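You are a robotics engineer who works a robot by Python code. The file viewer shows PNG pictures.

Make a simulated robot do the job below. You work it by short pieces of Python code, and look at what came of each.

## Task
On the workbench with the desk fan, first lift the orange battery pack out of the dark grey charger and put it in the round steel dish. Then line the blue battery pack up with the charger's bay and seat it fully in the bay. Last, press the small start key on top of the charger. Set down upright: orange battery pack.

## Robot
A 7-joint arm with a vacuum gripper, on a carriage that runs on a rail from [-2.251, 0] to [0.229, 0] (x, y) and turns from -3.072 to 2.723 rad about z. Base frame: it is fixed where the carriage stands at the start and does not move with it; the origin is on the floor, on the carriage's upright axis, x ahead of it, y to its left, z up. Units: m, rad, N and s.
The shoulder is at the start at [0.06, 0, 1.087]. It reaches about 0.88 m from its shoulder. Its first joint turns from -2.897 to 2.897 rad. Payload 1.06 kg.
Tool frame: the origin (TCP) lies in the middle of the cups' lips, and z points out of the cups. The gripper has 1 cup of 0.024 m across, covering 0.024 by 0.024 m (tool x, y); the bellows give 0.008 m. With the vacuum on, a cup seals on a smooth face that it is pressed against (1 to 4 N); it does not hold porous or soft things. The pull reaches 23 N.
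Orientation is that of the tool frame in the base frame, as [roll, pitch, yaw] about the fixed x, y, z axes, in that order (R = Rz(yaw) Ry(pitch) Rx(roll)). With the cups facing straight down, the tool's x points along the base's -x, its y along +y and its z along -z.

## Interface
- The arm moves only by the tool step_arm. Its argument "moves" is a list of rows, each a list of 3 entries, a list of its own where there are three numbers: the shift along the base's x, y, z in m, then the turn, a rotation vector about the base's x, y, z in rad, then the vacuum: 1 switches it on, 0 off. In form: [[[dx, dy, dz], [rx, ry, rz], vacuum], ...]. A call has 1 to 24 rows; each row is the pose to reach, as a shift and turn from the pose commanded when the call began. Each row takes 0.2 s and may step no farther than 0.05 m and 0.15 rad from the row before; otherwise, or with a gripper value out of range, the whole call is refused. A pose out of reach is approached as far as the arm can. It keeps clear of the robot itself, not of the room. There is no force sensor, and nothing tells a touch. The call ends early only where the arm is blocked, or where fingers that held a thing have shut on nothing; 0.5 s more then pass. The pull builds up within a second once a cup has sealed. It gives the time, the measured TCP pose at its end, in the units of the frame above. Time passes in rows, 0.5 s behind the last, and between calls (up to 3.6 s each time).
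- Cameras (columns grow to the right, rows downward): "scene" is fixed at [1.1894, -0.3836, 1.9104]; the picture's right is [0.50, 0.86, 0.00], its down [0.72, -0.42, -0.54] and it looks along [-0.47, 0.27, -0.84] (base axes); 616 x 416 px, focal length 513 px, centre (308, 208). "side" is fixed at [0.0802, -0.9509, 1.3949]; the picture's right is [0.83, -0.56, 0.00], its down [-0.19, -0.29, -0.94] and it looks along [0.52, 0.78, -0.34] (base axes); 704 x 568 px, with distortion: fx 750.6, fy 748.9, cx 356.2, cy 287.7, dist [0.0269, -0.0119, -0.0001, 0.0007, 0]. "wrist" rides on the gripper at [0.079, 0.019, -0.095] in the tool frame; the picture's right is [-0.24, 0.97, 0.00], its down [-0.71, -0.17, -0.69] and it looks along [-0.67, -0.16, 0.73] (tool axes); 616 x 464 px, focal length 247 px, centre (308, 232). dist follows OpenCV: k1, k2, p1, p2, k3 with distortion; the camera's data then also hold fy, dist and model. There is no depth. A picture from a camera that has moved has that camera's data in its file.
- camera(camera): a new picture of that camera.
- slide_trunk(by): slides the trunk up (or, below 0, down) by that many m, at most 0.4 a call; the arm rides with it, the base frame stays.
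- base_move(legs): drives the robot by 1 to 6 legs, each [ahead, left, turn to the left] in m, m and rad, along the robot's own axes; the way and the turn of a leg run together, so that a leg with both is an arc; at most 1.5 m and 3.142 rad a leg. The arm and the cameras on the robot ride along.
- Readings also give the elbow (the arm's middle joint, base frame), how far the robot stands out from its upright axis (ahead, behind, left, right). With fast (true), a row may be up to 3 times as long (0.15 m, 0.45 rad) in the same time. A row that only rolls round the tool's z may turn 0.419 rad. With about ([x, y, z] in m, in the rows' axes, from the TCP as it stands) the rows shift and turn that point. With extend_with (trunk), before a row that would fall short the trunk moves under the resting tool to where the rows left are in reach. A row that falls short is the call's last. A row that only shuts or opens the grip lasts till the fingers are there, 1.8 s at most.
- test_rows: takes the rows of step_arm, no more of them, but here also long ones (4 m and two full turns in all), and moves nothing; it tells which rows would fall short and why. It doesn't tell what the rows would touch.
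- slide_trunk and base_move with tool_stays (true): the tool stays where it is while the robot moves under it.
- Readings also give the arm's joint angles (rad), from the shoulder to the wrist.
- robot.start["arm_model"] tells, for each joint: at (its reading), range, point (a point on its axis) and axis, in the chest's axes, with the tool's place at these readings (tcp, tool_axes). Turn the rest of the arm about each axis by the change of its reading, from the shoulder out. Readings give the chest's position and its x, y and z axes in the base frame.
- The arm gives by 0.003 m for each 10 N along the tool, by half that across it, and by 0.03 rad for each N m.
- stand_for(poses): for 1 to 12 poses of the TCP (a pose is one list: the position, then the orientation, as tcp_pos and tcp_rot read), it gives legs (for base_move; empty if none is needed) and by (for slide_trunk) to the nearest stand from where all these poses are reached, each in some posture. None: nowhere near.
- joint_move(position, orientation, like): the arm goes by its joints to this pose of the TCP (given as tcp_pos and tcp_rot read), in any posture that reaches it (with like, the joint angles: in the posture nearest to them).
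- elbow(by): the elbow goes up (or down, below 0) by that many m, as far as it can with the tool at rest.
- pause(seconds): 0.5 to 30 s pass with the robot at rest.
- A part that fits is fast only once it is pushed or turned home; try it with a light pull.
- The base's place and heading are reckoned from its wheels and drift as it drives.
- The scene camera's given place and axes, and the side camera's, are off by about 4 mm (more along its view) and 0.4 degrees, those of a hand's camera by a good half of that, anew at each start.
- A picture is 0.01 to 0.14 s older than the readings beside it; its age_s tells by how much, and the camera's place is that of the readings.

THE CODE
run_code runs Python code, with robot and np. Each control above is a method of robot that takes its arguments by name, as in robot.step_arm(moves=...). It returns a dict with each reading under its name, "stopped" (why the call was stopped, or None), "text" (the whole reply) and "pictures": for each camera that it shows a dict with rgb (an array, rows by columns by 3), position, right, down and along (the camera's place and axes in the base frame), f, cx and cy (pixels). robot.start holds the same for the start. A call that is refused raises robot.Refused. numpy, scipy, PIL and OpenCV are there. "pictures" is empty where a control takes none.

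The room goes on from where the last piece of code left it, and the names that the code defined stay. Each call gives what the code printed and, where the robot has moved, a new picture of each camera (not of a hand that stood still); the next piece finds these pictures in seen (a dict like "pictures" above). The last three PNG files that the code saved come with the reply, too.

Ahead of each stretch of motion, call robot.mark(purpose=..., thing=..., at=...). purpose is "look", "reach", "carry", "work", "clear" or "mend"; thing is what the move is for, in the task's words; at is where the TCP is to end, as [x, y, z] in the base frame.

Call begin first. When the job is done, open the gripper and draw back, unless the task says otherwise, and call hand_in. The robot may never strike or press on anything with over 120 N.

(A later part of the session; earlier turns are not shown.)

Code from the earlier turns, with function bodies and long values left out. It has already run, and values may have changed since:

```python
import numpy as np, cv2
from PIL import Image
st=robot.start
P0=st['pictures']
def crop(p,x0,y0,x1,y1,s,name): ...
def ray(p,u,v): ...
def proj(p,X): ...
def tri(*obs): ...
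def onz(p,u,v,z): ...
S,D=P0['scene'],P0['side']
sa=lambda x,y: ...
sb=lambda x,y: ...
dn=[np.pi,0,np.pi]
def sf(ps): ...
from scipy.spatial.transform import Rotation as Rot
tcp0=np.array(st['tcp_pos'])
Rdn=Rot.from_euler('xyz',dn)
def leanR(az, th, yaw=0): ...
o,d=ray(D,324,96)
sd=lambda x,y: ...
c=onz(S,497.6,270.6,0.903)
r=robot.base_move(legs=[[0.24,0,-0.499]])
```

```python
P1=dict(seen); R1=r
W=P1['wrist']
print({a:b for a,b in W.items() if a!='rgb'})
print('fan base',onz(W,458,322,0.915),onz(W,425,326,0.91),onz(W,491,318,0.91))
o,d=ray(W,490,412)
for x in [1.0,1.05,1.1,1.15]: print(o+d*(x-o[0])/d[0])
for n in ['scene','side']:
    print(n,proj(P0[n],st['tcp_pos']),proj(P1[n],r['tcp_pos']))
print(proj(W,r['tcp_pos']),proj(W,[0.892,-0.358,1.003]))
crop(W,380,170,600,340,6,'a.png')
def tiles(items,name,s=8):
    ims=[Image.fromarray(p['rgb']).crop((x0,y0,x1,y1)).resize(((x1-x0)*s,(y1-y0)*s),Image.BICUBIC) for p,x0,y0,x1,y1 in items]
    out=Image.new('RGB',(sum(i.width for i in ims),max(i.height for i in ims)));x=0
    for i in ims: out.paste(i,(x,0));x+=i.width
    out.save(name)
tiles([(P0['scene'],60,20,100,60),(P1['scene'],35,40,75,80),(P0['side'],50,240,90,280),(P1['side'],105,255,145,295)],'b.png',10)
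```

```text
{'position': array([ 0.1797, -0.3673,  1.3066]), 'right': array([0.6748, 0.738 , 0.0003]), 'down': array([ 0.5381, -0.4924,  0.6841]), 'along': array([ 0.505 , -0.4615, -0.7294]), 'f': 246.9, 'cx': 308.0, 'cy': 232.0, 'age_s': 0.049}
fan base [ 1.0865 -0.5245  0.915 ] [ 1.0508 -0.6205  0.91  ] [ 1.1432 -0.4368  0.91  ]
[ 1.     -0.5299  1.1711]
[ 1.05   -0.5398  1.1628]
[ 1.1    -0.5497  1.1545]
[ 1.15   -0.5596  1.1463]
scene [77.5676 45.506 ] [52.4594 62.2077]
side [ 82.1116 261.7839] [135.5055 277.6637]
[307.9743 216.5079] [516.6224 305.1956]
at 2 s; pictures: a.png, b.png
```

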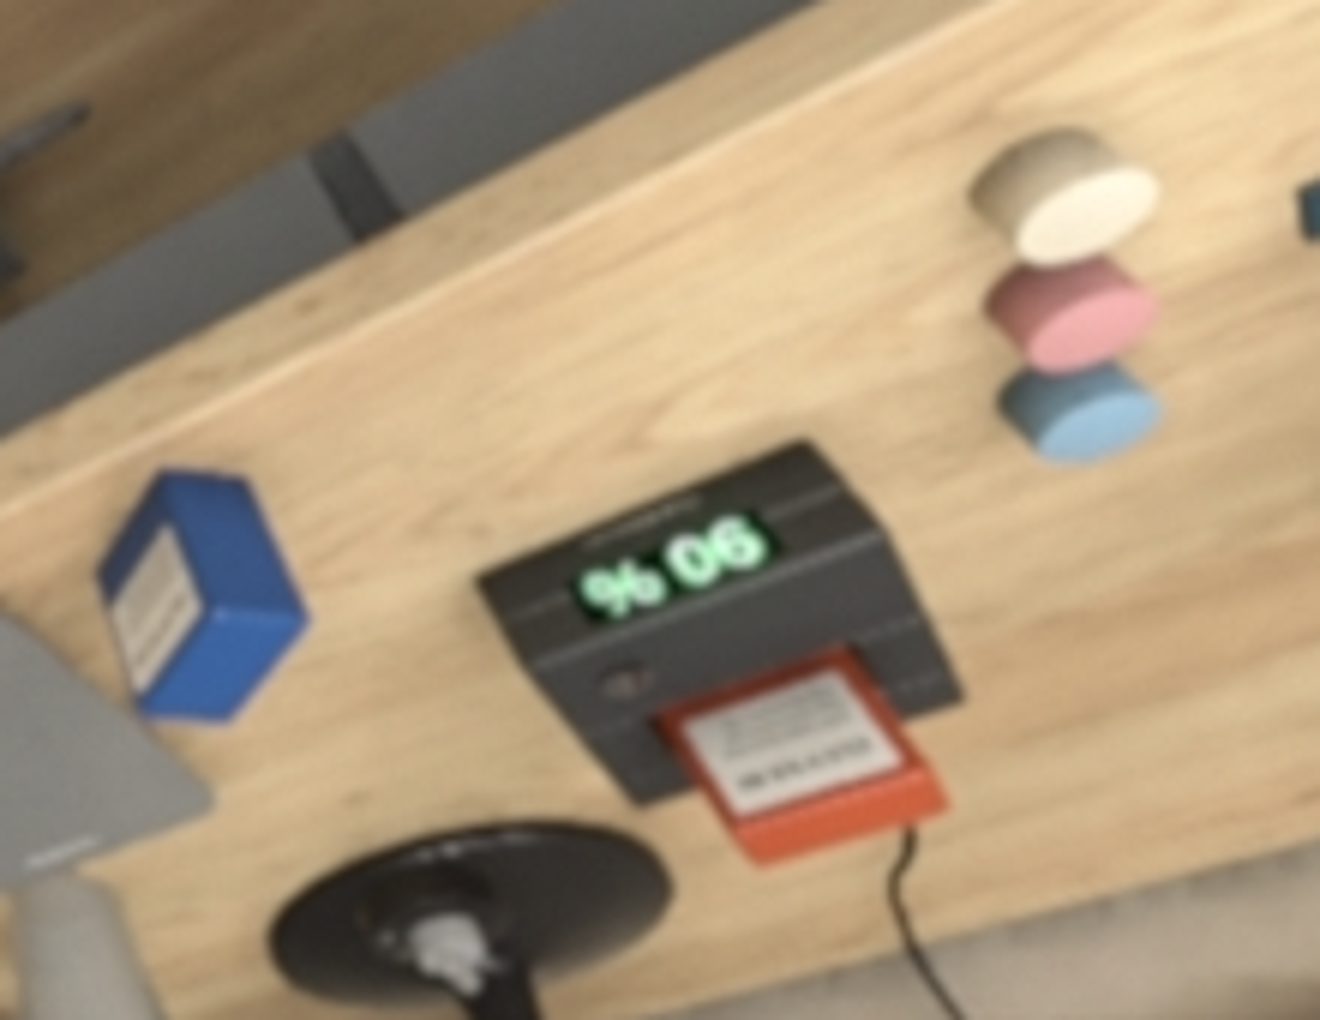

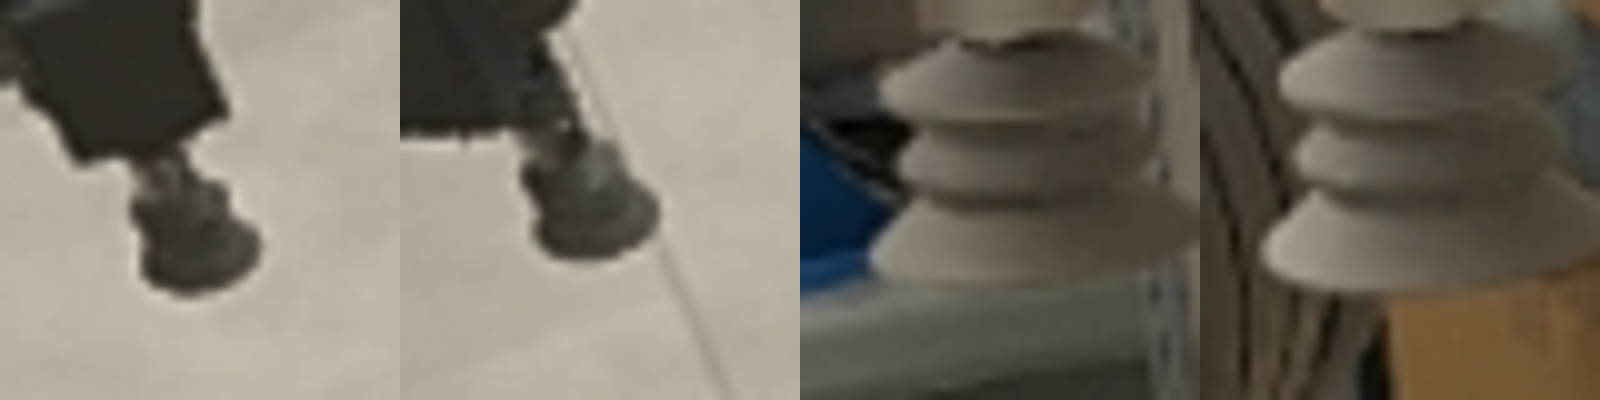

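```python
LOG=[(st,P0),(R1,P1)]
r=robot.slide_trunk(by=0.096,tool_stays=True); print(r['text'])
class C: pass
def sync(r):
    C.p=np.array(r['tcp_pos'],float); C.R=Rot.from_euler('xyz',r['tcp_rot']); C.r=r
sync(r)
def mkrows(poses,vac):
    vs=vac if hasattr(vac,'__len__') else [vac]*len(poses)
    return [[[float(x) for x in (np.array(p)-C.p)],[float(x) for x in (R*C.R.inv()).as_rotvec()],int(v)] for (p,R),v in zip(poses,vs)]
from math import comb
def bez(ctrl,R1,n,R0=None,ease=0.7):
    ctrl=[np.array(c,float) for c in ctrl]; m=len(ctrl)-1
    T=np.linspace(0,1,400); B=sum(comb(m,i)*((1-T)**(m-i)*T**i)[:,None]*ctrl[i] for i in range(m+1))
    L=np.r_[0,np.cumsum(np.linalg.norm(np.diff(B,axis=0),axis=1))]; L/=L[-1]
    R0=C.R if R0 is None else R0; rv=(R1*R0.inv()).as_rotvec(); out=[]
    for k in range(1,n+1):
        t=k/n; s=(1-ease)*t+ease*(3*t*t-2*t**3)
        out.append((np.array([np.interp(s,L,B[:,j]) for j in range(3)]),Rot.from_rotvec(rv*s)*R0))
    return out
def go(poses,vac,force=False):
    rows=mkrows(poses,vac)
    t=robot.test_rows(moves=rows)['text']
    if 'every row' not in t and not force:
        print('NOT MOVED:',t); return None
    r=robot.step_arm(moves=rows)
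    print(r['text'])
    if r['stopped']: sync(r)
    else: C.p=np.array(poses[-1][0],float); C.R=poses[-1][1]; C.r=r
    print('cmd',C.p,'err',np.array(r['tcp_pos'])-C.p,(Rot.from_euler('xyz',r['tcp_rot'])*C.R.inv()).as_rotvec())
    return r
AZ=-0.494
Ro=leanR(AZ,np.radians(6),-0.5)
pre=np.array([0.886,-0.355,1.04])
r=go(bez([C.p,[0.6,-0.38,1.17],[0.84,-0.34,1.10],pre],Ro,20),0)
```

```text
clock: 4.0
tcp_pos: [0.239, -0.4216, 1.2089]
tcp_rot: [-3.14, 0.0, 2.637]
joint angles: [0.197, 0.133, -1.04, 1.899, 0.122, 1.178, -1.279]
elbow: [0.3074, -0.0904, 1.5053]
trunk travel left (down, up): [-0.59, 0.0]
robot x, y, heading: [0.2246, 0.0045, -0.507]
stands out: [0.263, 2.412, 0.219, 1.404]
chest position: [0.2262, 0.0005, 1.1799]
chest axes: [[0.8757, -0.4828, 0.0], [0.4828, 0.8757, 0.0], [0.0, 0.0, 1.0]]
clock: 8.5
tcp_pos: [0.8876, -0.3565, 1.0434]
tcp_rot: [3.141, 0.104, 2.64]
joint angles: [-0.148, 1.23, -0.501, 0.567, 0.489, 1.306, -0.122]
elbow: [0.5731, -0.159, 1.264]
joints allow a turn about the tool's z of: [3.142, -2.967]
trunk travel left (down, up): [-0.59, 0.0]
robot x, y, heading: [0.2245, 0.0045, -0.507]
stands out: [0.786, 2.412, 0.219, 1.404]
chest position: [0.225, -0.0001, 1.1829]
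chest axes: [[0.8757, -0.4828, 0.0002], [0.4828, 0.8757, -0.0001], [-0.0001, 0.0001, 1.0]]
cmd [ 0.886 -0.355  1.04 ] err [ 0.0016 -0.0015  0.0034] [ 0.0003  0.0006 -0.0016]
at 8 s; pictures: scene, wrist, side
```

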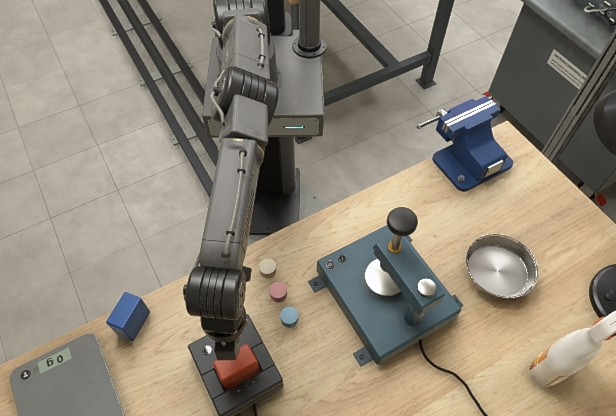

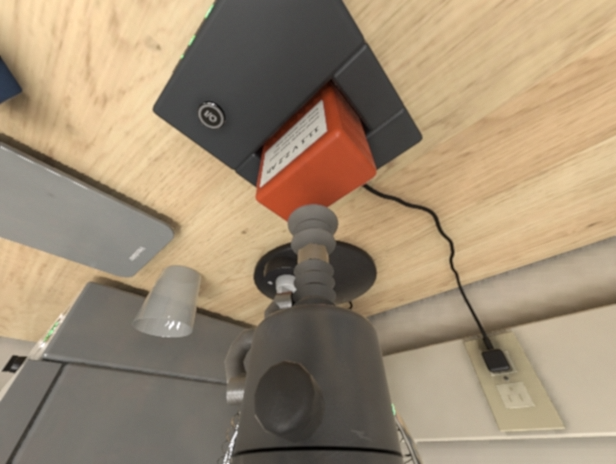

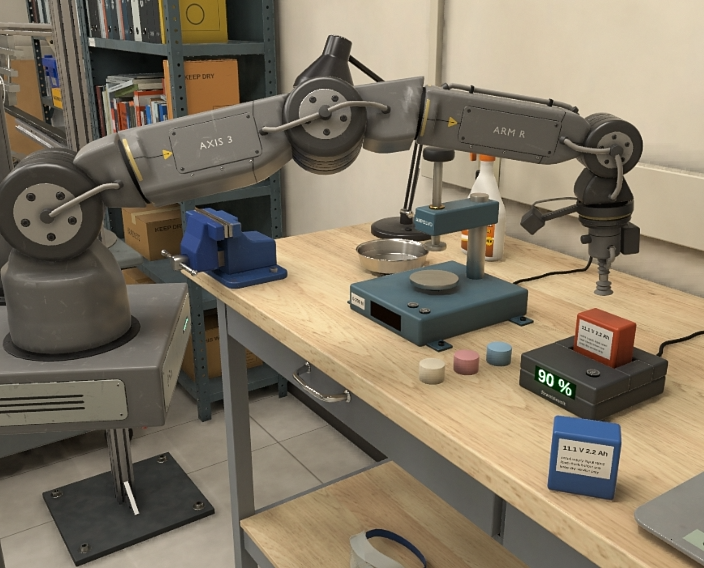

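```python
P2=dict(seen); R2=r; LOG.append((R2,P2)); sync(r)
W=P2['wrist']; print({a:b for a,b in W.items() if a!='rgb'})
crop(W,140,0,440,250,5,'a.png')
crop(P2['side'],560,240,660,380,9,'b.png')
print(proj(P2['side'],r['tcp_pos']),proj(W,r['tcp_pos']))
```

```text
{'position': array([ 0.8184, -0.2973,  1.1298]), 'right': array([0.6721, 0.7401, 0.0245]), 'down': array([ 0.4728, -0.4544,  0.7549]), 'along': array([ 0.5699, -0.4957, -0.6553]), 'f': 246.9, 'cx': 308.0, 'cy': 232.0, 'age_s': 0.031}
[608.3763 291.4488] [309.1392 220.9641]
at 8 s; pictures: a.png, b.png
```

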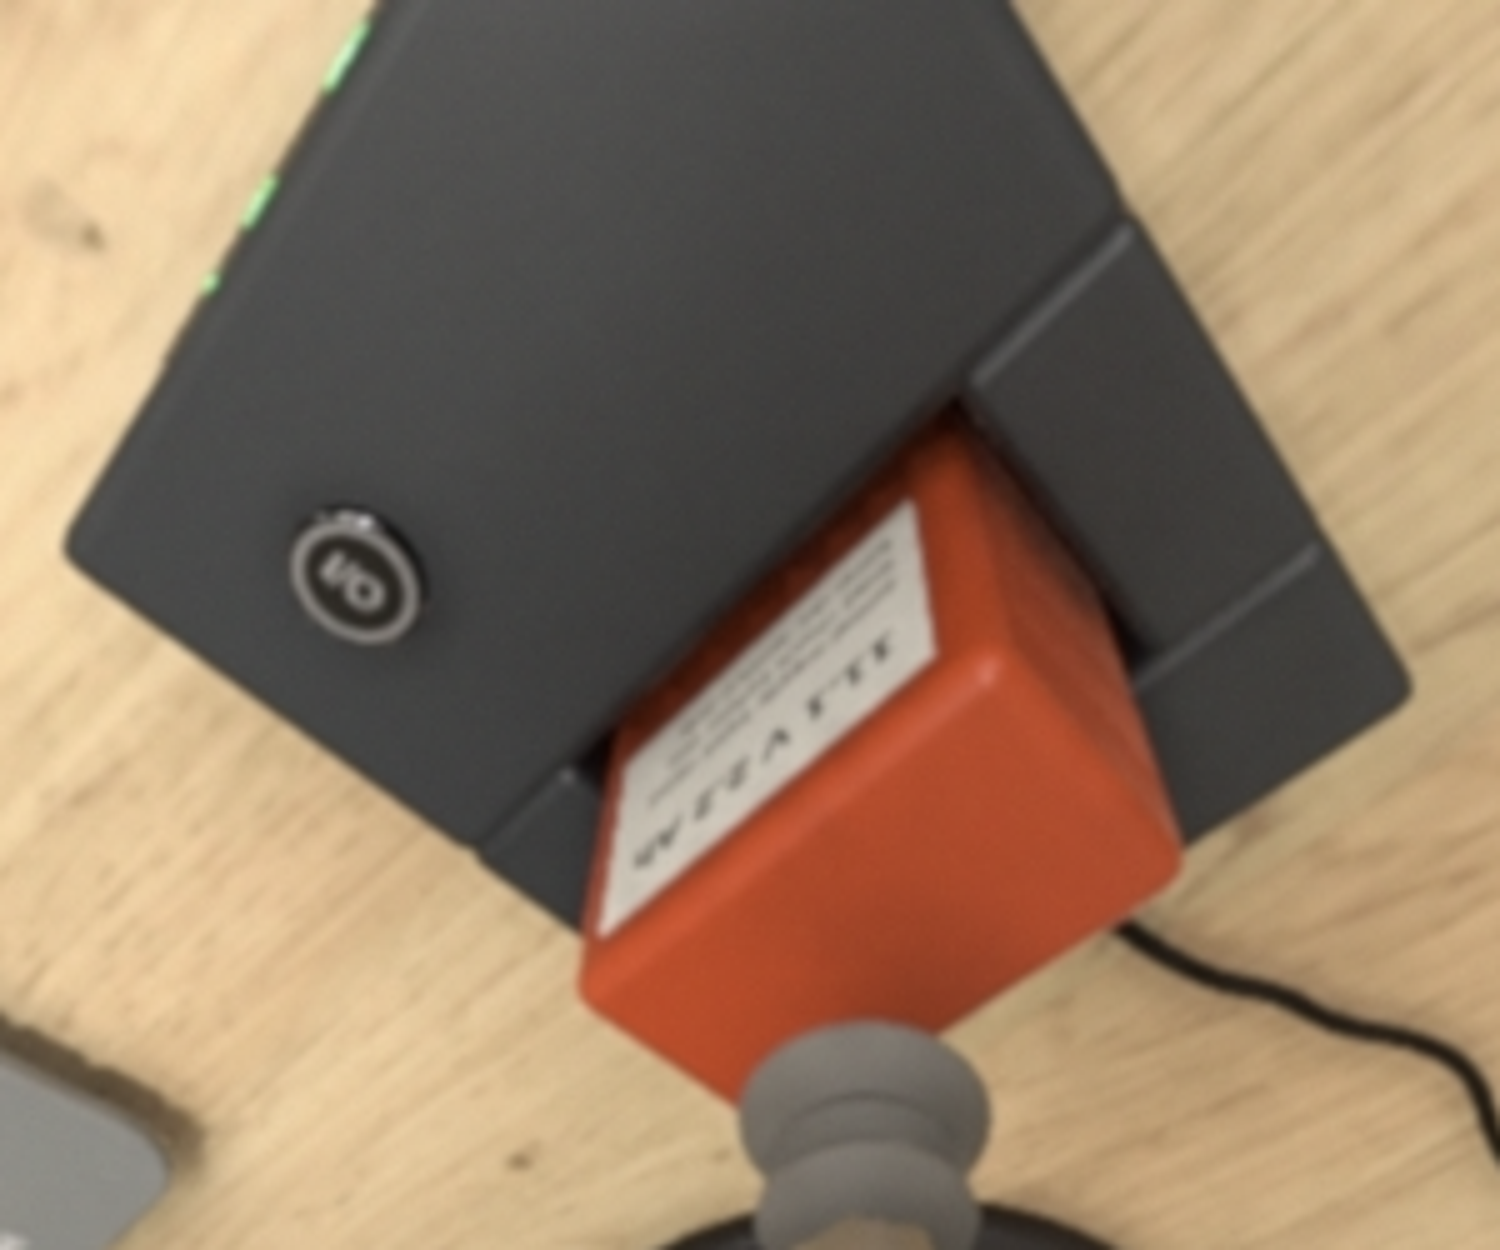

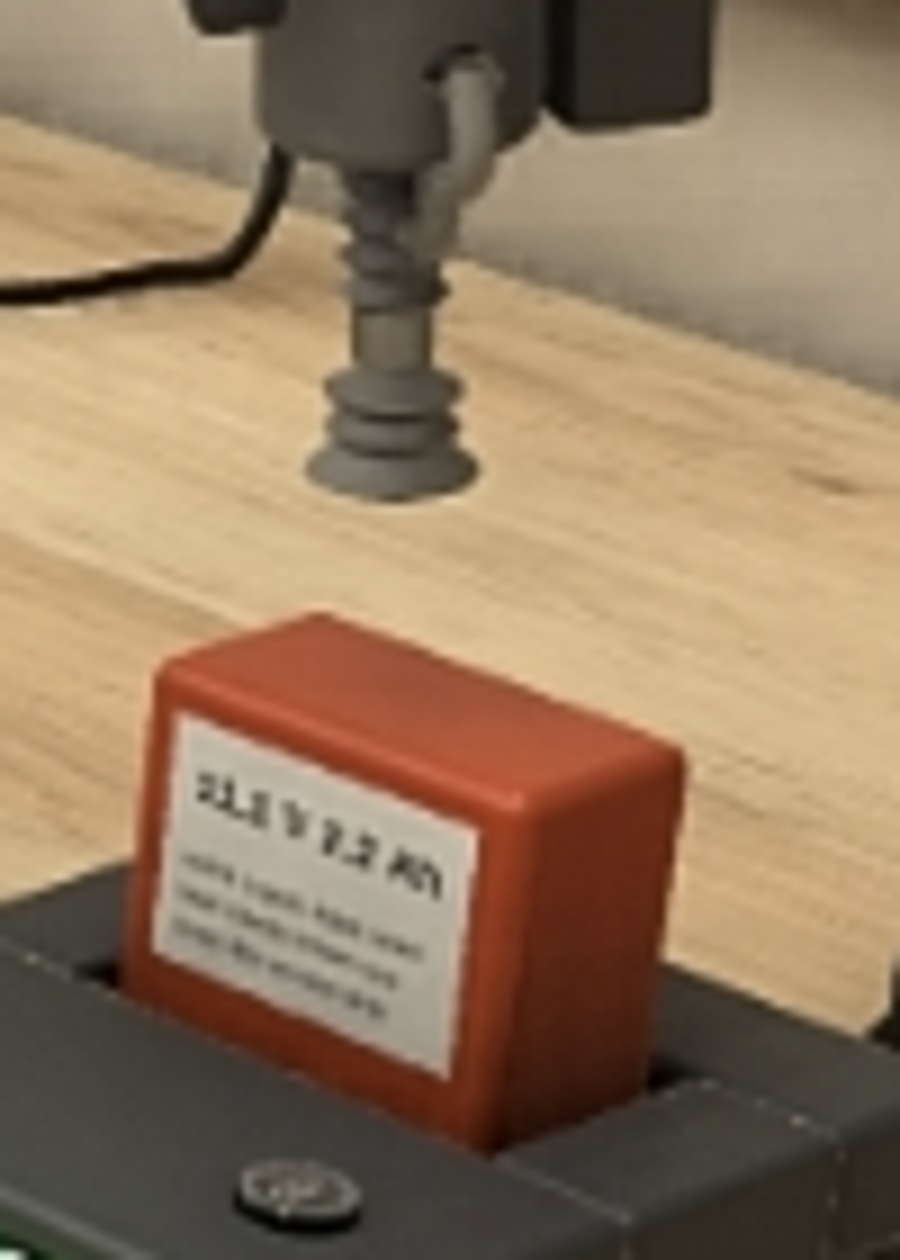

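```python
from scipy.optimize import least_squares
from scipy.ndimage import map_coordinates
from scipy.spatial import ConvexHull
def axes(p): return np.stack([p['right'],p['down'],p['along']],1)
def tcpof(r): return np.array(r['tcp_pos'],float),Rot.from_euler('xyz',r['tcp_rot'])
mp=[];mr=[]
for rr,PP in LOG:
    t,R=tcpof(rr); mp.append(R.inv().apply(PP['wrist']['position']-t)); mr.append(R.inv()*Rot.from_matrix(axes(PP['wrist'])))
print(np.array(mp)); MP=np.array([0.079,0.019,-0.095]); MR=Rot.concatenate(mr).mean()
V={};SIG={};MU={}
def addv(n,v,sig=None,mu=None):
    V[n]=np.array(v,float)
    if sig is not None: SIG[n]=np.array(sig,float); MU[n]=np.array(v if mu is None else mu,float)
addv('scene',np.zeros(6),[.003,.003,.006,.005,.005,.005]);addv('side',np.zeros(6),[.003,.003,.006,.005,.005,.005]);addv('wrist',np.zeros(6),[.002,.002,.003,.003,.003,.003])
for i in range(3): addv('t%d'%i,np.zeros(6),[.0007]*3+[.001]*3)
def tool(V,i):
    t,R=tcpof(LOG[i][0]); d=V['t%d'%i]; return t+d[:3],Rot.from_rotvec(d[3:])*R
def cam(V,n,i=0):
    p=dict(LOG[i][1][n]); d=V[n]
    if n=='wrist':
        t,R=tool(V,i); pos=t+R.apply(MP); A=(R*MR).as_matrix()
    else: pos=P0[n]['position']; A=Rot.from_matrix(axes(P0[n])).as_matrix()
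    p['position']=pos+A@d[:3]; A=A@Rot.from_rotvec(d[3:]).as_matrix()
    p['right'],p['down'],p['along']=A.T
    return p
w1=lambda x,y:('wrist',1,380+x/6,170+y/6)
w2=lambda x,y:('wrist',2,140+x/5,y/5)
w0=lambda x,y:('wrist',0,616-x/2.5,464-y/2.5)
d2=lambda x,y:('side',2,560+x/9,240+y/9)
s0=lambda x,y:('scene',0,90+x/6,270+y/6)
d0=lambda x,y:('side',0,500+x/6,290+y/6)
PTS={'key':[s0(704,479),d0(558,492),w1(626,682),w2(355,583)],
 'l1':[d2(176,710),w2(937,657),w1(903,758)],'l2':[d2(480,828),w2(599,939),w1(740,818)],'l3':[d2(448,1081),w2(625,768),w1(680,724)],'l4':[d2(153,952),w2(912,498),w1(836,667)],
 'cream':[('scene',0,267.8,266.2),('side',0,432,363.5),w1(1087,214),w0(508,459)],
 'pink':[s0(1128,121),('side',0,466.3,355.3),w1(1091,327),w0(517,427)],
 'lblue':[s0(1196,272),('side',0,499.3,346.7),w1(1097,422),w0(523,398)],
 'col':[('scene',0,426.8,286.6),('side',0,479.6,195)]}
CUP=[('scene',0,80,44.7),('scene',1,54.6,61.1),('side',0,74,265.3),('side',1,128.6,280.3),d2(394,468),w2(866,1120)]
for n,o in PTS.items(): addv('p_'+n,tri(*[(LOG[i][1][c],u,v) for c,i,u,v in o])[0])
addv('pack',[0.019,0.034,0.036,0.003],[.003,.003,.003,.001])
addv('tz',[0.9],[0.01])
addv('or',[0.892,-0.358,1.002,0]);addv('bl',[0.686,-0.501,0.68]);addv('ch',[0.876,-0.358,0,0.074,0.064,0.048,0.003],[.02,.02,.1,.01,.01,.01,.001])
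def Rz(a): return Rot.from_rotvec([0,0,a])
BOX={'or':lambda V,i:(np.r_[V['or'][:2],V['or'][2]-V['pack'][2]],Rz(V['or'][3]),V['pack'][:3],V['pack'][3]),
     'bl':lambda V,i:(np.r_[V['bl'][:2],V['tz'][0]+V['pack'][2]],Rz(V['bl'][2]),V['pack'][:3],V['pack'][3]),
     'ch':lambda V,i:(np.r_[V['ch'][:2],V['tz'][0]+V['ch'][5]/2],Rz(V['ch'][2]),np.r_[V['ch'][3:5],V['ch'][5]/2],V['ch'][6])}
CORN=[('or',(-1,-1,1),[s0(738,553),d0(708,238),w2(580,995)]),('or',(-1,1,1),[s0(943,440),d0(465,145),w2(990,665)]),('or',(1,1,1),[s0(1003,543),d0(572,105),w2(1182,870)]),('or',(1,-1,1),[s0(797,660),d0(818,200)]),
 ('bl',(-1,1,1),[s0(212,130),d0(328,852)]),('bl',(1,1,1),[s0(305,165),d0(332,755)]),('bl',(1,-1,1),[s0(195,355),d0(722,803)]),('bl',(-1,-1,1),[s0(97,315),d0(722,912)]),('bl',(-1,1,-1),[d0(290,1195)]),('bl',(-1,-1,-1),[d0(680,1258)]),
 ('ch',(-1,-1,1),[s0(588,455),d0(575,597),w2(64,550)]),('ch',(-1,1,1),[s0(945,263),d0(128,385)]),('ch',(1,1,1),[s0(1157,655),w2(1412,695)]),('ch',(1,-1,1),[d0(1006,425)]),('ch',(-1,1,-1),[d0(117,570)])]
EDG=[]
SG=np.array([[a,b,c] for a in(-1,1) for b in(-1,1) for c in(-1,1)],float)
EI=[(a,b) for a in range(8) for b in range(a+1,8) if np.sum(SG[a]!=SG[b])==1]
def inner(V,b,i):
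    c,R,h,rad=BOX[b](V,i); return c+R.apply(SG*(h-rad)),rad
def rays(p,uv):
    uv=np.atleast_2d(uv).astype(float)
    if 'dist' in p:
        K=np.array([[p['f'],0,p['cx']],[0,p['fy'],p['cy']],[0,0,1]]); xy=cv2.undistortPoints(uv[:,None,:],K,np.array(p['dist']))[:,0]
    else: xy=(uv-[p['cx'],p['cy']])/p['f']
    return np.c_[xy,np.ones(len(xy))]
def resid(V,wc=1.0,parts=False):
    cc={}
    def cm(c,i):
        k=(c,i if c=='wrist' else 0)
        if k not in cc: cc[k]=cam(V,*k)
        return cc[k]
    out={}
    out['prior']=np.concatenate([(V[n]-MU[n])/SIG[n] for n in SIG])
    out['pts']=np.concatenate([(proj(cm(c,i),V['p_'+n])-[u,v])/0.4 for n,o in PTS.items() for c,i,u,v in o])
    out['cup']=np.concatenate([(proj(cm(c,i),tool(V,i)[0])-[u,v])/0.5 for c,i,u,v in CUP])
    if wc>0:
        l=[]
        for b,s,o in CORN:
            c0,R,h,rad=BOX[b](V,0); X=c0+R.apply(np.array(s)*(h-0.35*rad))
            l+=[(proj(cm(c,i),X)-[u,v])*wc for c,i,u,v in o]
        out['corn']=np.concatenate(l)
    ic={}
    for k,(b,c,i,a0,a1,rs) in enumerate(EDG):
        p=cm(c,i)
        if (b,i) not in ic: ic[(b,i)]=inner(V,b,i)
        X,rad=ic[(b,i)]; d=rs@axes(p).T; e=X[a1]-X[a0]
        n=np.cross(d,e); n/=np.linalg.norm(n,axis=1)[:,None]
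        n*=np.sign(n@(X[a0]-X.mean(0)))[:,None]
        dist=n@(p['position']-X[a0])-rad
        z=((X[a0]+X[a1])/2-p['position'])@p['along']
        out[(b,c,i,a0,a1)]=dist*p['f']/z/0.3*np.sqrt(2/len(rs))
    return out if parts else np.concatenate(list(out.values()))
def solve(names=None,wc=0):
    names=list(V) if names is None else names; sz=[len(V[n]) for n in names]; ix=np.cumsum([0]+sz)
    def un(x):
        U=dict(V); U.update({n:x[ix[k]:ix[k+1]] for k,n in enumerate(names)}); return U
    s=least_squares(lambda x:resid(un(x),wc),np.concatenate([V[n] for n in names]),x_scale=0.001,loss='soft_l1',f_scale=2,max_nfev=15)
    V.update(un(s.x)); sd=np.sqrt(np.diag(np.linalg.pinv(s.jac.T@s.jac)))
    return {n:sd[ix[k]:ix[k+1]] for k,n in enumerate(names)}
sdv=solve(wc=1)
for n in V: print(n,V[n],sdv[n])
for k,v in resid(V,1,True).items(): print(k,np.round(v,1))
```

```text
[[ 0.0792  0.0201 -0.0966]
 [ 0.0781  0.0188 -0.0972]
 [ 0.0797  0.0187 -0.0952]]
scene [ 0.0001 -0.0014 -0.001   0.0021 -0.0003 -0.0091] [0.0024 0.0025 0.0024 0.0023 0.0024 0.0021]
side [ 0.0027 -0.0028  0.0035 -0.0011  0.0024  0.003 ] [0.0018 0.0016 0.0019 0.0022 0.0022 0.0021]
wrist [-0.0022 -0.0023  0.0022 -0.0031 -0.0018  0.003 ] [0.0003 0.0003 0.001  0.0019 0.0019 0.0021]
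t0 [-0.0005  0.0006 -0.      0.0002 -0.0003  0.0001] [0.0006 0.0007 0.0006 0.001  0.0009 0.0009]
t1 [ 0.0001  0.0001  0.0005 -0.0003 -0.0003 -0.0011] [0.0005 0.0006 0.0006 0.001  0.0009 0.001 ]
t2 [-0.0004  0.0019 -0.0008 -0.0001 -0.      0.0001] [0.0007 0.0012 0.0008 0.001  0.001  0.001 ]
p_key [ 0.8319 -0.3934  0.9553] [0.0009 0.0012 0.001 ]
p_l1 [ 0.8745 -0.3307  0.9987] [0.0009 0.0012 0.0011]
p_l2 [ 0.8738 -0.3863  0.9995] [0.0009 0.0012 0.001 ]
p_l3 [ 0.8738 -0.3867  0.9585] [0.0009 0.0012 0.001 ]
p_l4 [ 0.8743 -0.3306  0.9578] [0.0009 0.0012 0.0011]
p_cream [ 0.7177 -0.2074  0.9238] [0.001  0.0012 0.0011]
p_pink [ 0.7772 -0.2142  0.9236] [0.0011 0.0012 0.0012]
p_lblue [ 0.8374 -0.2198  0.9236] [0.0012 0.0013 0.0012]
p_col [ 0.9714 -0.0191  1.0996] [0.0014 0.0017 0.0015]
pack [0.0193 0.0344 0.0367 0.0027] [0.0005 0.0004 0.0006 0.001 ]
tz [0.9011] [0.0013]
or [ 0.8942 -0.3585  1.0054  0.0001] [0.001  0.0013 0.0011 0.0099]
bl [ 0.6878 -0.5016  0.6802] [0.0011 0.0012 0.0155]
ch [ 0.8771 -0.3579  0.0002  0.0747  0.0643  0.0502  0.0029] [0.0011 0.0013 0.0078 0.0008 0.0007 0.0013 0.001 ]
prior [ 0.  -0.5 -0.2  0.4 -0.1 -1.8  0.9 -0.9  0.6 -0.2  0.5  0.6 -1.1 -1.2
  0.7 -1.  -0.6  1.  -0.7  0.9 -0.1  0.2 -0.3  0.1  0.2  0.1  0.8 -0.3
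 -0.3 -1.1 -0.6  2.7 -1.1 -0.1 -0.   0.1  0.1  0.1  0.2 -0.3  0.1  0.1
  0.   0.   0.1  0.   0.2 -0.1]
pts [-0.9 -0.3 -0.2  0.1  0.6 -0.7  0.2  0.2  0.9 -0.2  0.1 -0.5 -0.2  1.
 -0.1 -0.6 -0.   0.2 -0.2 -1.8  0.7 -0.2 -0.1 -0.4  0.5  0.1 -0.6  0.3
  0.1  0.  -0.4  0.8  0.5 -0.4  0.   0.3 -0.3 -0.   0.4  0.6  0.6 -0.8
  0.4  0.1 -0.5 -0.2  0.5  0.2  1.  -0.7 -0.2  0.6  0.1  1.5 -0.4 -0.4
  0.3 -0.1 -0.   0.2]
cup [-0.4  1.1 -0.7  1.3  0.1 -0.5 -0.1  0.2  0.1  0.2 -0.3  0.2]
corn [ 0.3 -0.2  0.4 -0.4  0.   0.5  0.3  0.2  0.2 -0.8  0.6 -1.7 -0.6  0.7
  0.   0.4 -0.7  0.4 -0.9  0.3 -0.1 -0.2 -0.4  0.2 -0.5  0.   0.2  0.7
  0.6 -0.4 -0.2 -0.3 -0.7  0.7 -0.4 -0.4  0.2 -0.1  0.3 -0.5 -0.5 -0.1
 -0.1 -1.  -0.5  0.2  0.4  0.6  0.3 -0.2 -0.3 -0.2  0.3  0.7 -0.7 -0.1
 -0.  -0.  -1.  -0. ]
at 8 s; pictures: none, as the robot has not moved
```

```python
C.p=tool(V,2)[0]; C.R=Ro
g=np.array([0.8925,-0.3575,1.0010])
robot.mark(purpose="reach",thing="orange battery pack",at=list(g))
ps=bez([C.p,[0.892,-0.3573,1.025],g],Ro,5)
r=go(ps,[0,0,1,1,1])
print(r.keys())
```

```text
clock: 9.7
tcp_pos: [0.8906, -0.3572, 1.0058]
tcp_rot: [-3.141, 0.108, 2.644]
joint angles: [-0.133, 1.311, -0.485, 0.511, 0.489, 1.269, -0.11]
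elbow: [0.5764, -0.163, 1.2359]
joints allow a turn about the tool's z of: [3.142, -2.967]
trunk travel left (down, up): [-0.59, 0.0]
robot x, y, heading: [0.2246, 0.0045, -0.507]
stands out: [0.791, 2.412, 0.219, 1.404]
chest position: [0.2263, 0.0003, 1.1837]
chest axes: [[0.8757, -0.4829, 0.0008], [0.4829, 0.8757, 0.0001], [-0.0007, 0.0003, 1.0]]
cmd [ 0.8925 -0.3575  1.001 ] err [-0.0019  0.0003  0.0048] [-0.0026 -0.0023  0.0023]
dict_keys(['stopped', 'text', 'clock', 'tcp_pos', 'tcp_rot', 'joint angles', 'elbow', "joints allow a turn about the tool's z of", 'trunk travel left (down, up)', 'robot x, y, heading', 'stands out', 'chest position', 'chest axes', 'pictures'])
at 10 s; pictures: scene, wrist, side
```

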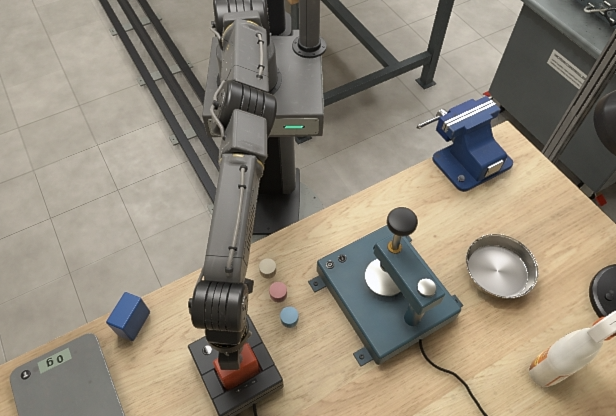

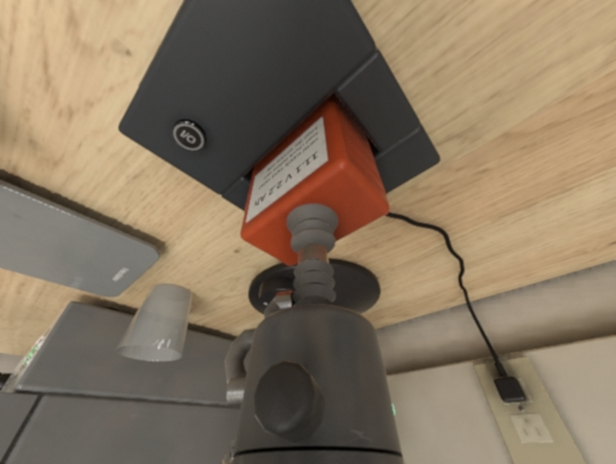

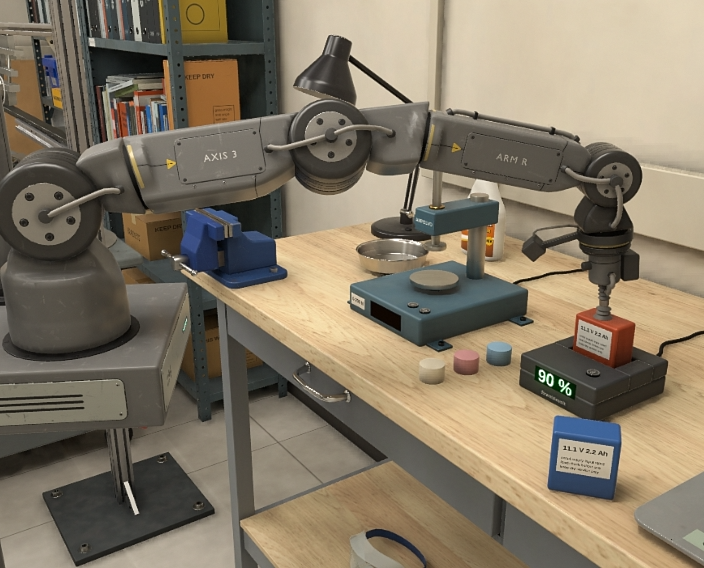

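```python
P3=dict(seen); R3=r; LOG.append((R3,P3)); addv('t3',np.zeros(6),[.0007]*3+[.001]*3)
tiles([(P2['side'],560,260,660,380),(P3['side'],560,260,660,380)],'a.png',8)
crop(P3['wrist'],200,70,420,320,5,'b.png')
tiles([(P2['scene'],195,320,285,410),(P3['scene'],195,320,285,410)],'c.png',8)
```

```text
at 10 s; pictures: a.png, b.png, c.png
```

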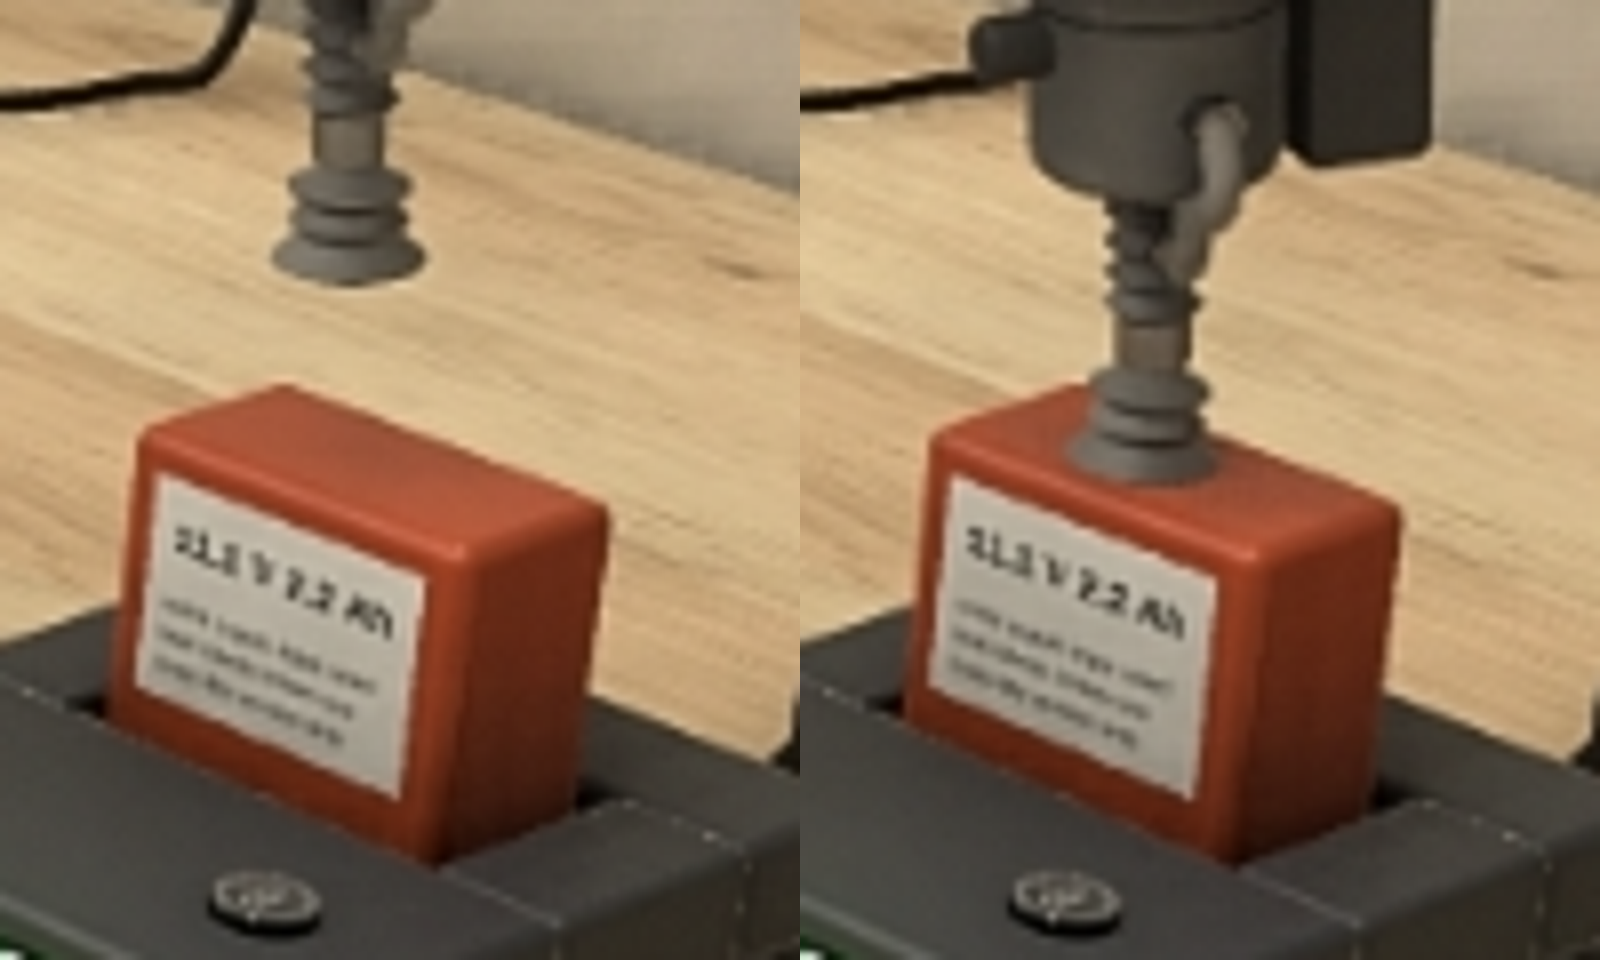

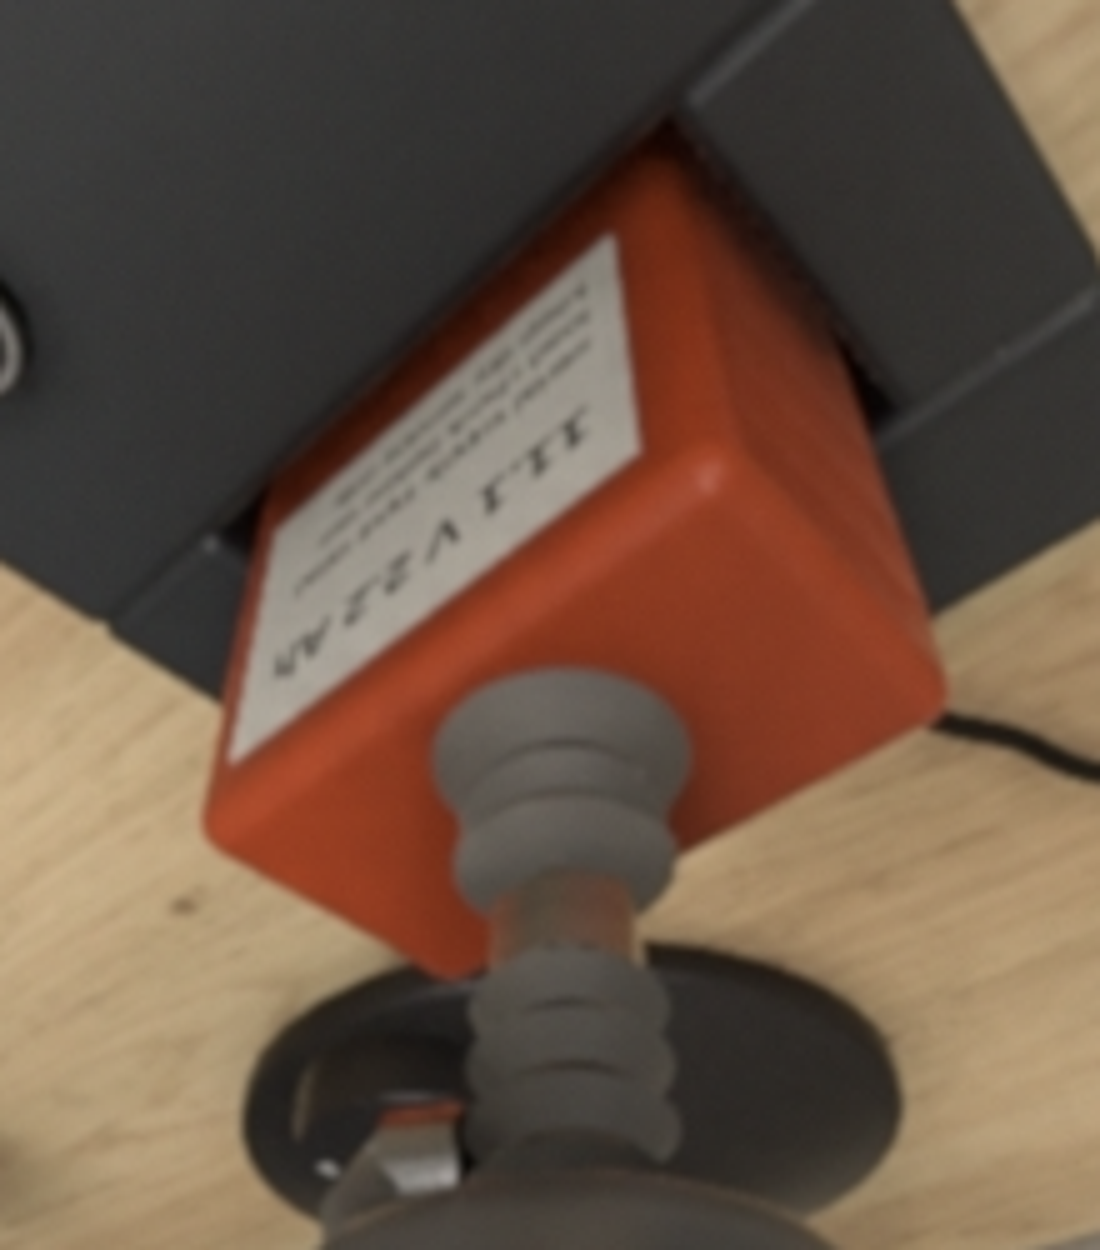

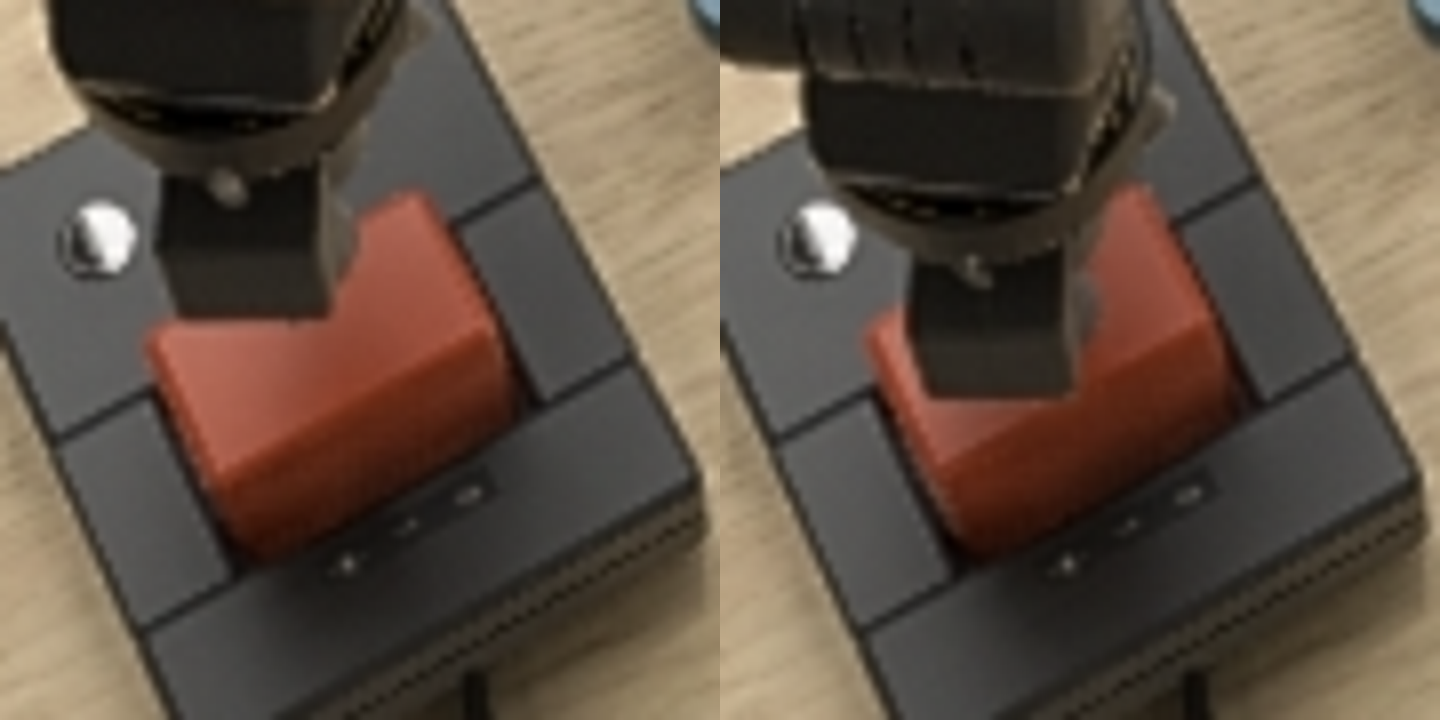

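```python
robot.mark(purpose="carry",thing="orange battery pack",at=[0.95,0.215,0.978])
ps=[(np.array(p),Ro) for p in [[0.8912,-0.3568,1.005],[0.8900,-0.3562,1.010],[0.8885,-0.3555,1.016],[0.8868,-0.3547,1.023],[0.8855,-0.354,1.032],[0.884,-0.3532,1.042],[0.882,-0.352,1.05]]]
r=go(ps,1)
```

```text
clock: 11.5
tcp_pos: [0.8808, -0.3525, 1.0489]
tcp_rot: [-3.139, 0.106, 2.642]
joint angles: [-0.169, 1.171, -0.487, 0.665, 0.469, 1.269, -0.138]
elbow: [0.5725, -0.1501, 1.2813]
joints allow a turn about the tool's z of: [3.142, -2.967]
trunk travel left (down, up): [-0.59, 0.0]
robot x, y, heading: [0.2245, 0.0045, -0.507]
stands out: [0.779, 2.412, 0.219, 1.404]
chest position: [0.2263, 0.0005, 1.1831]
chest axes: [[0.8757, -0.4828, 0.0001], [0.4828, 0.8757, -0.0001], [-0.0001, 0.0002, 1.0]]
cmd [ 0.882 -0.352  1.05 ] err [-0.0012 -0.0005 -0.0011] [-0.0034  0.0004  0.0001]
at 11 s; pictures: scene, wrist, side
```

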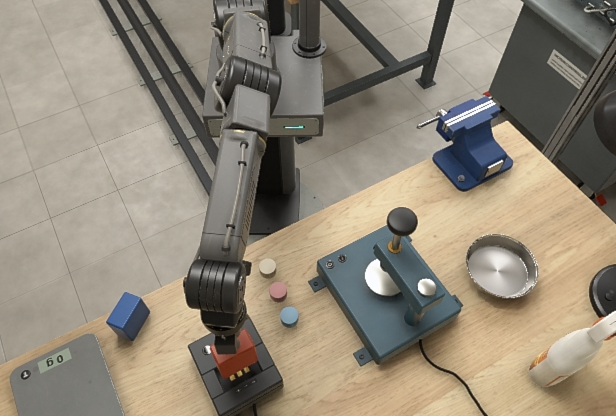

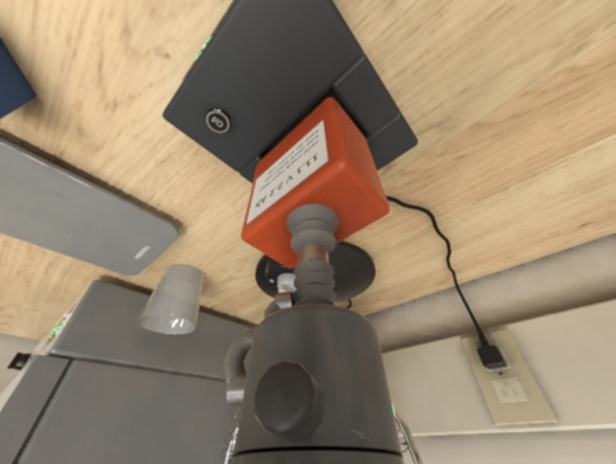

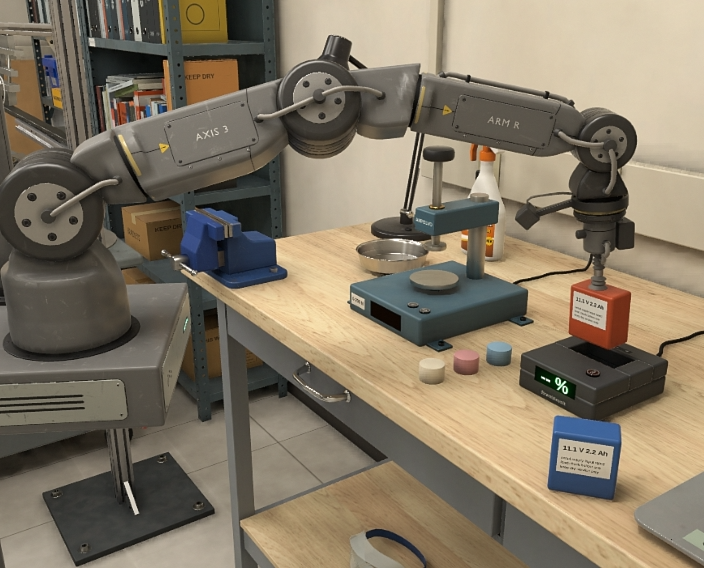

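```python
P4=dict(seen); R4=r; LOG.append((R4,P4)); addv('t4',np.zeros(6),[.0007]*3+[.001]*3)
crop(P4['side'],510,250,680,430,7,'a.png')
crop(P4['wrist'],150,50,430,300,5,'b.png')
crop(P4['scene'],185,310,295,416,10,'c.png')
```

```text
at 11 s; pictures: a.png, b.png, c.png
```

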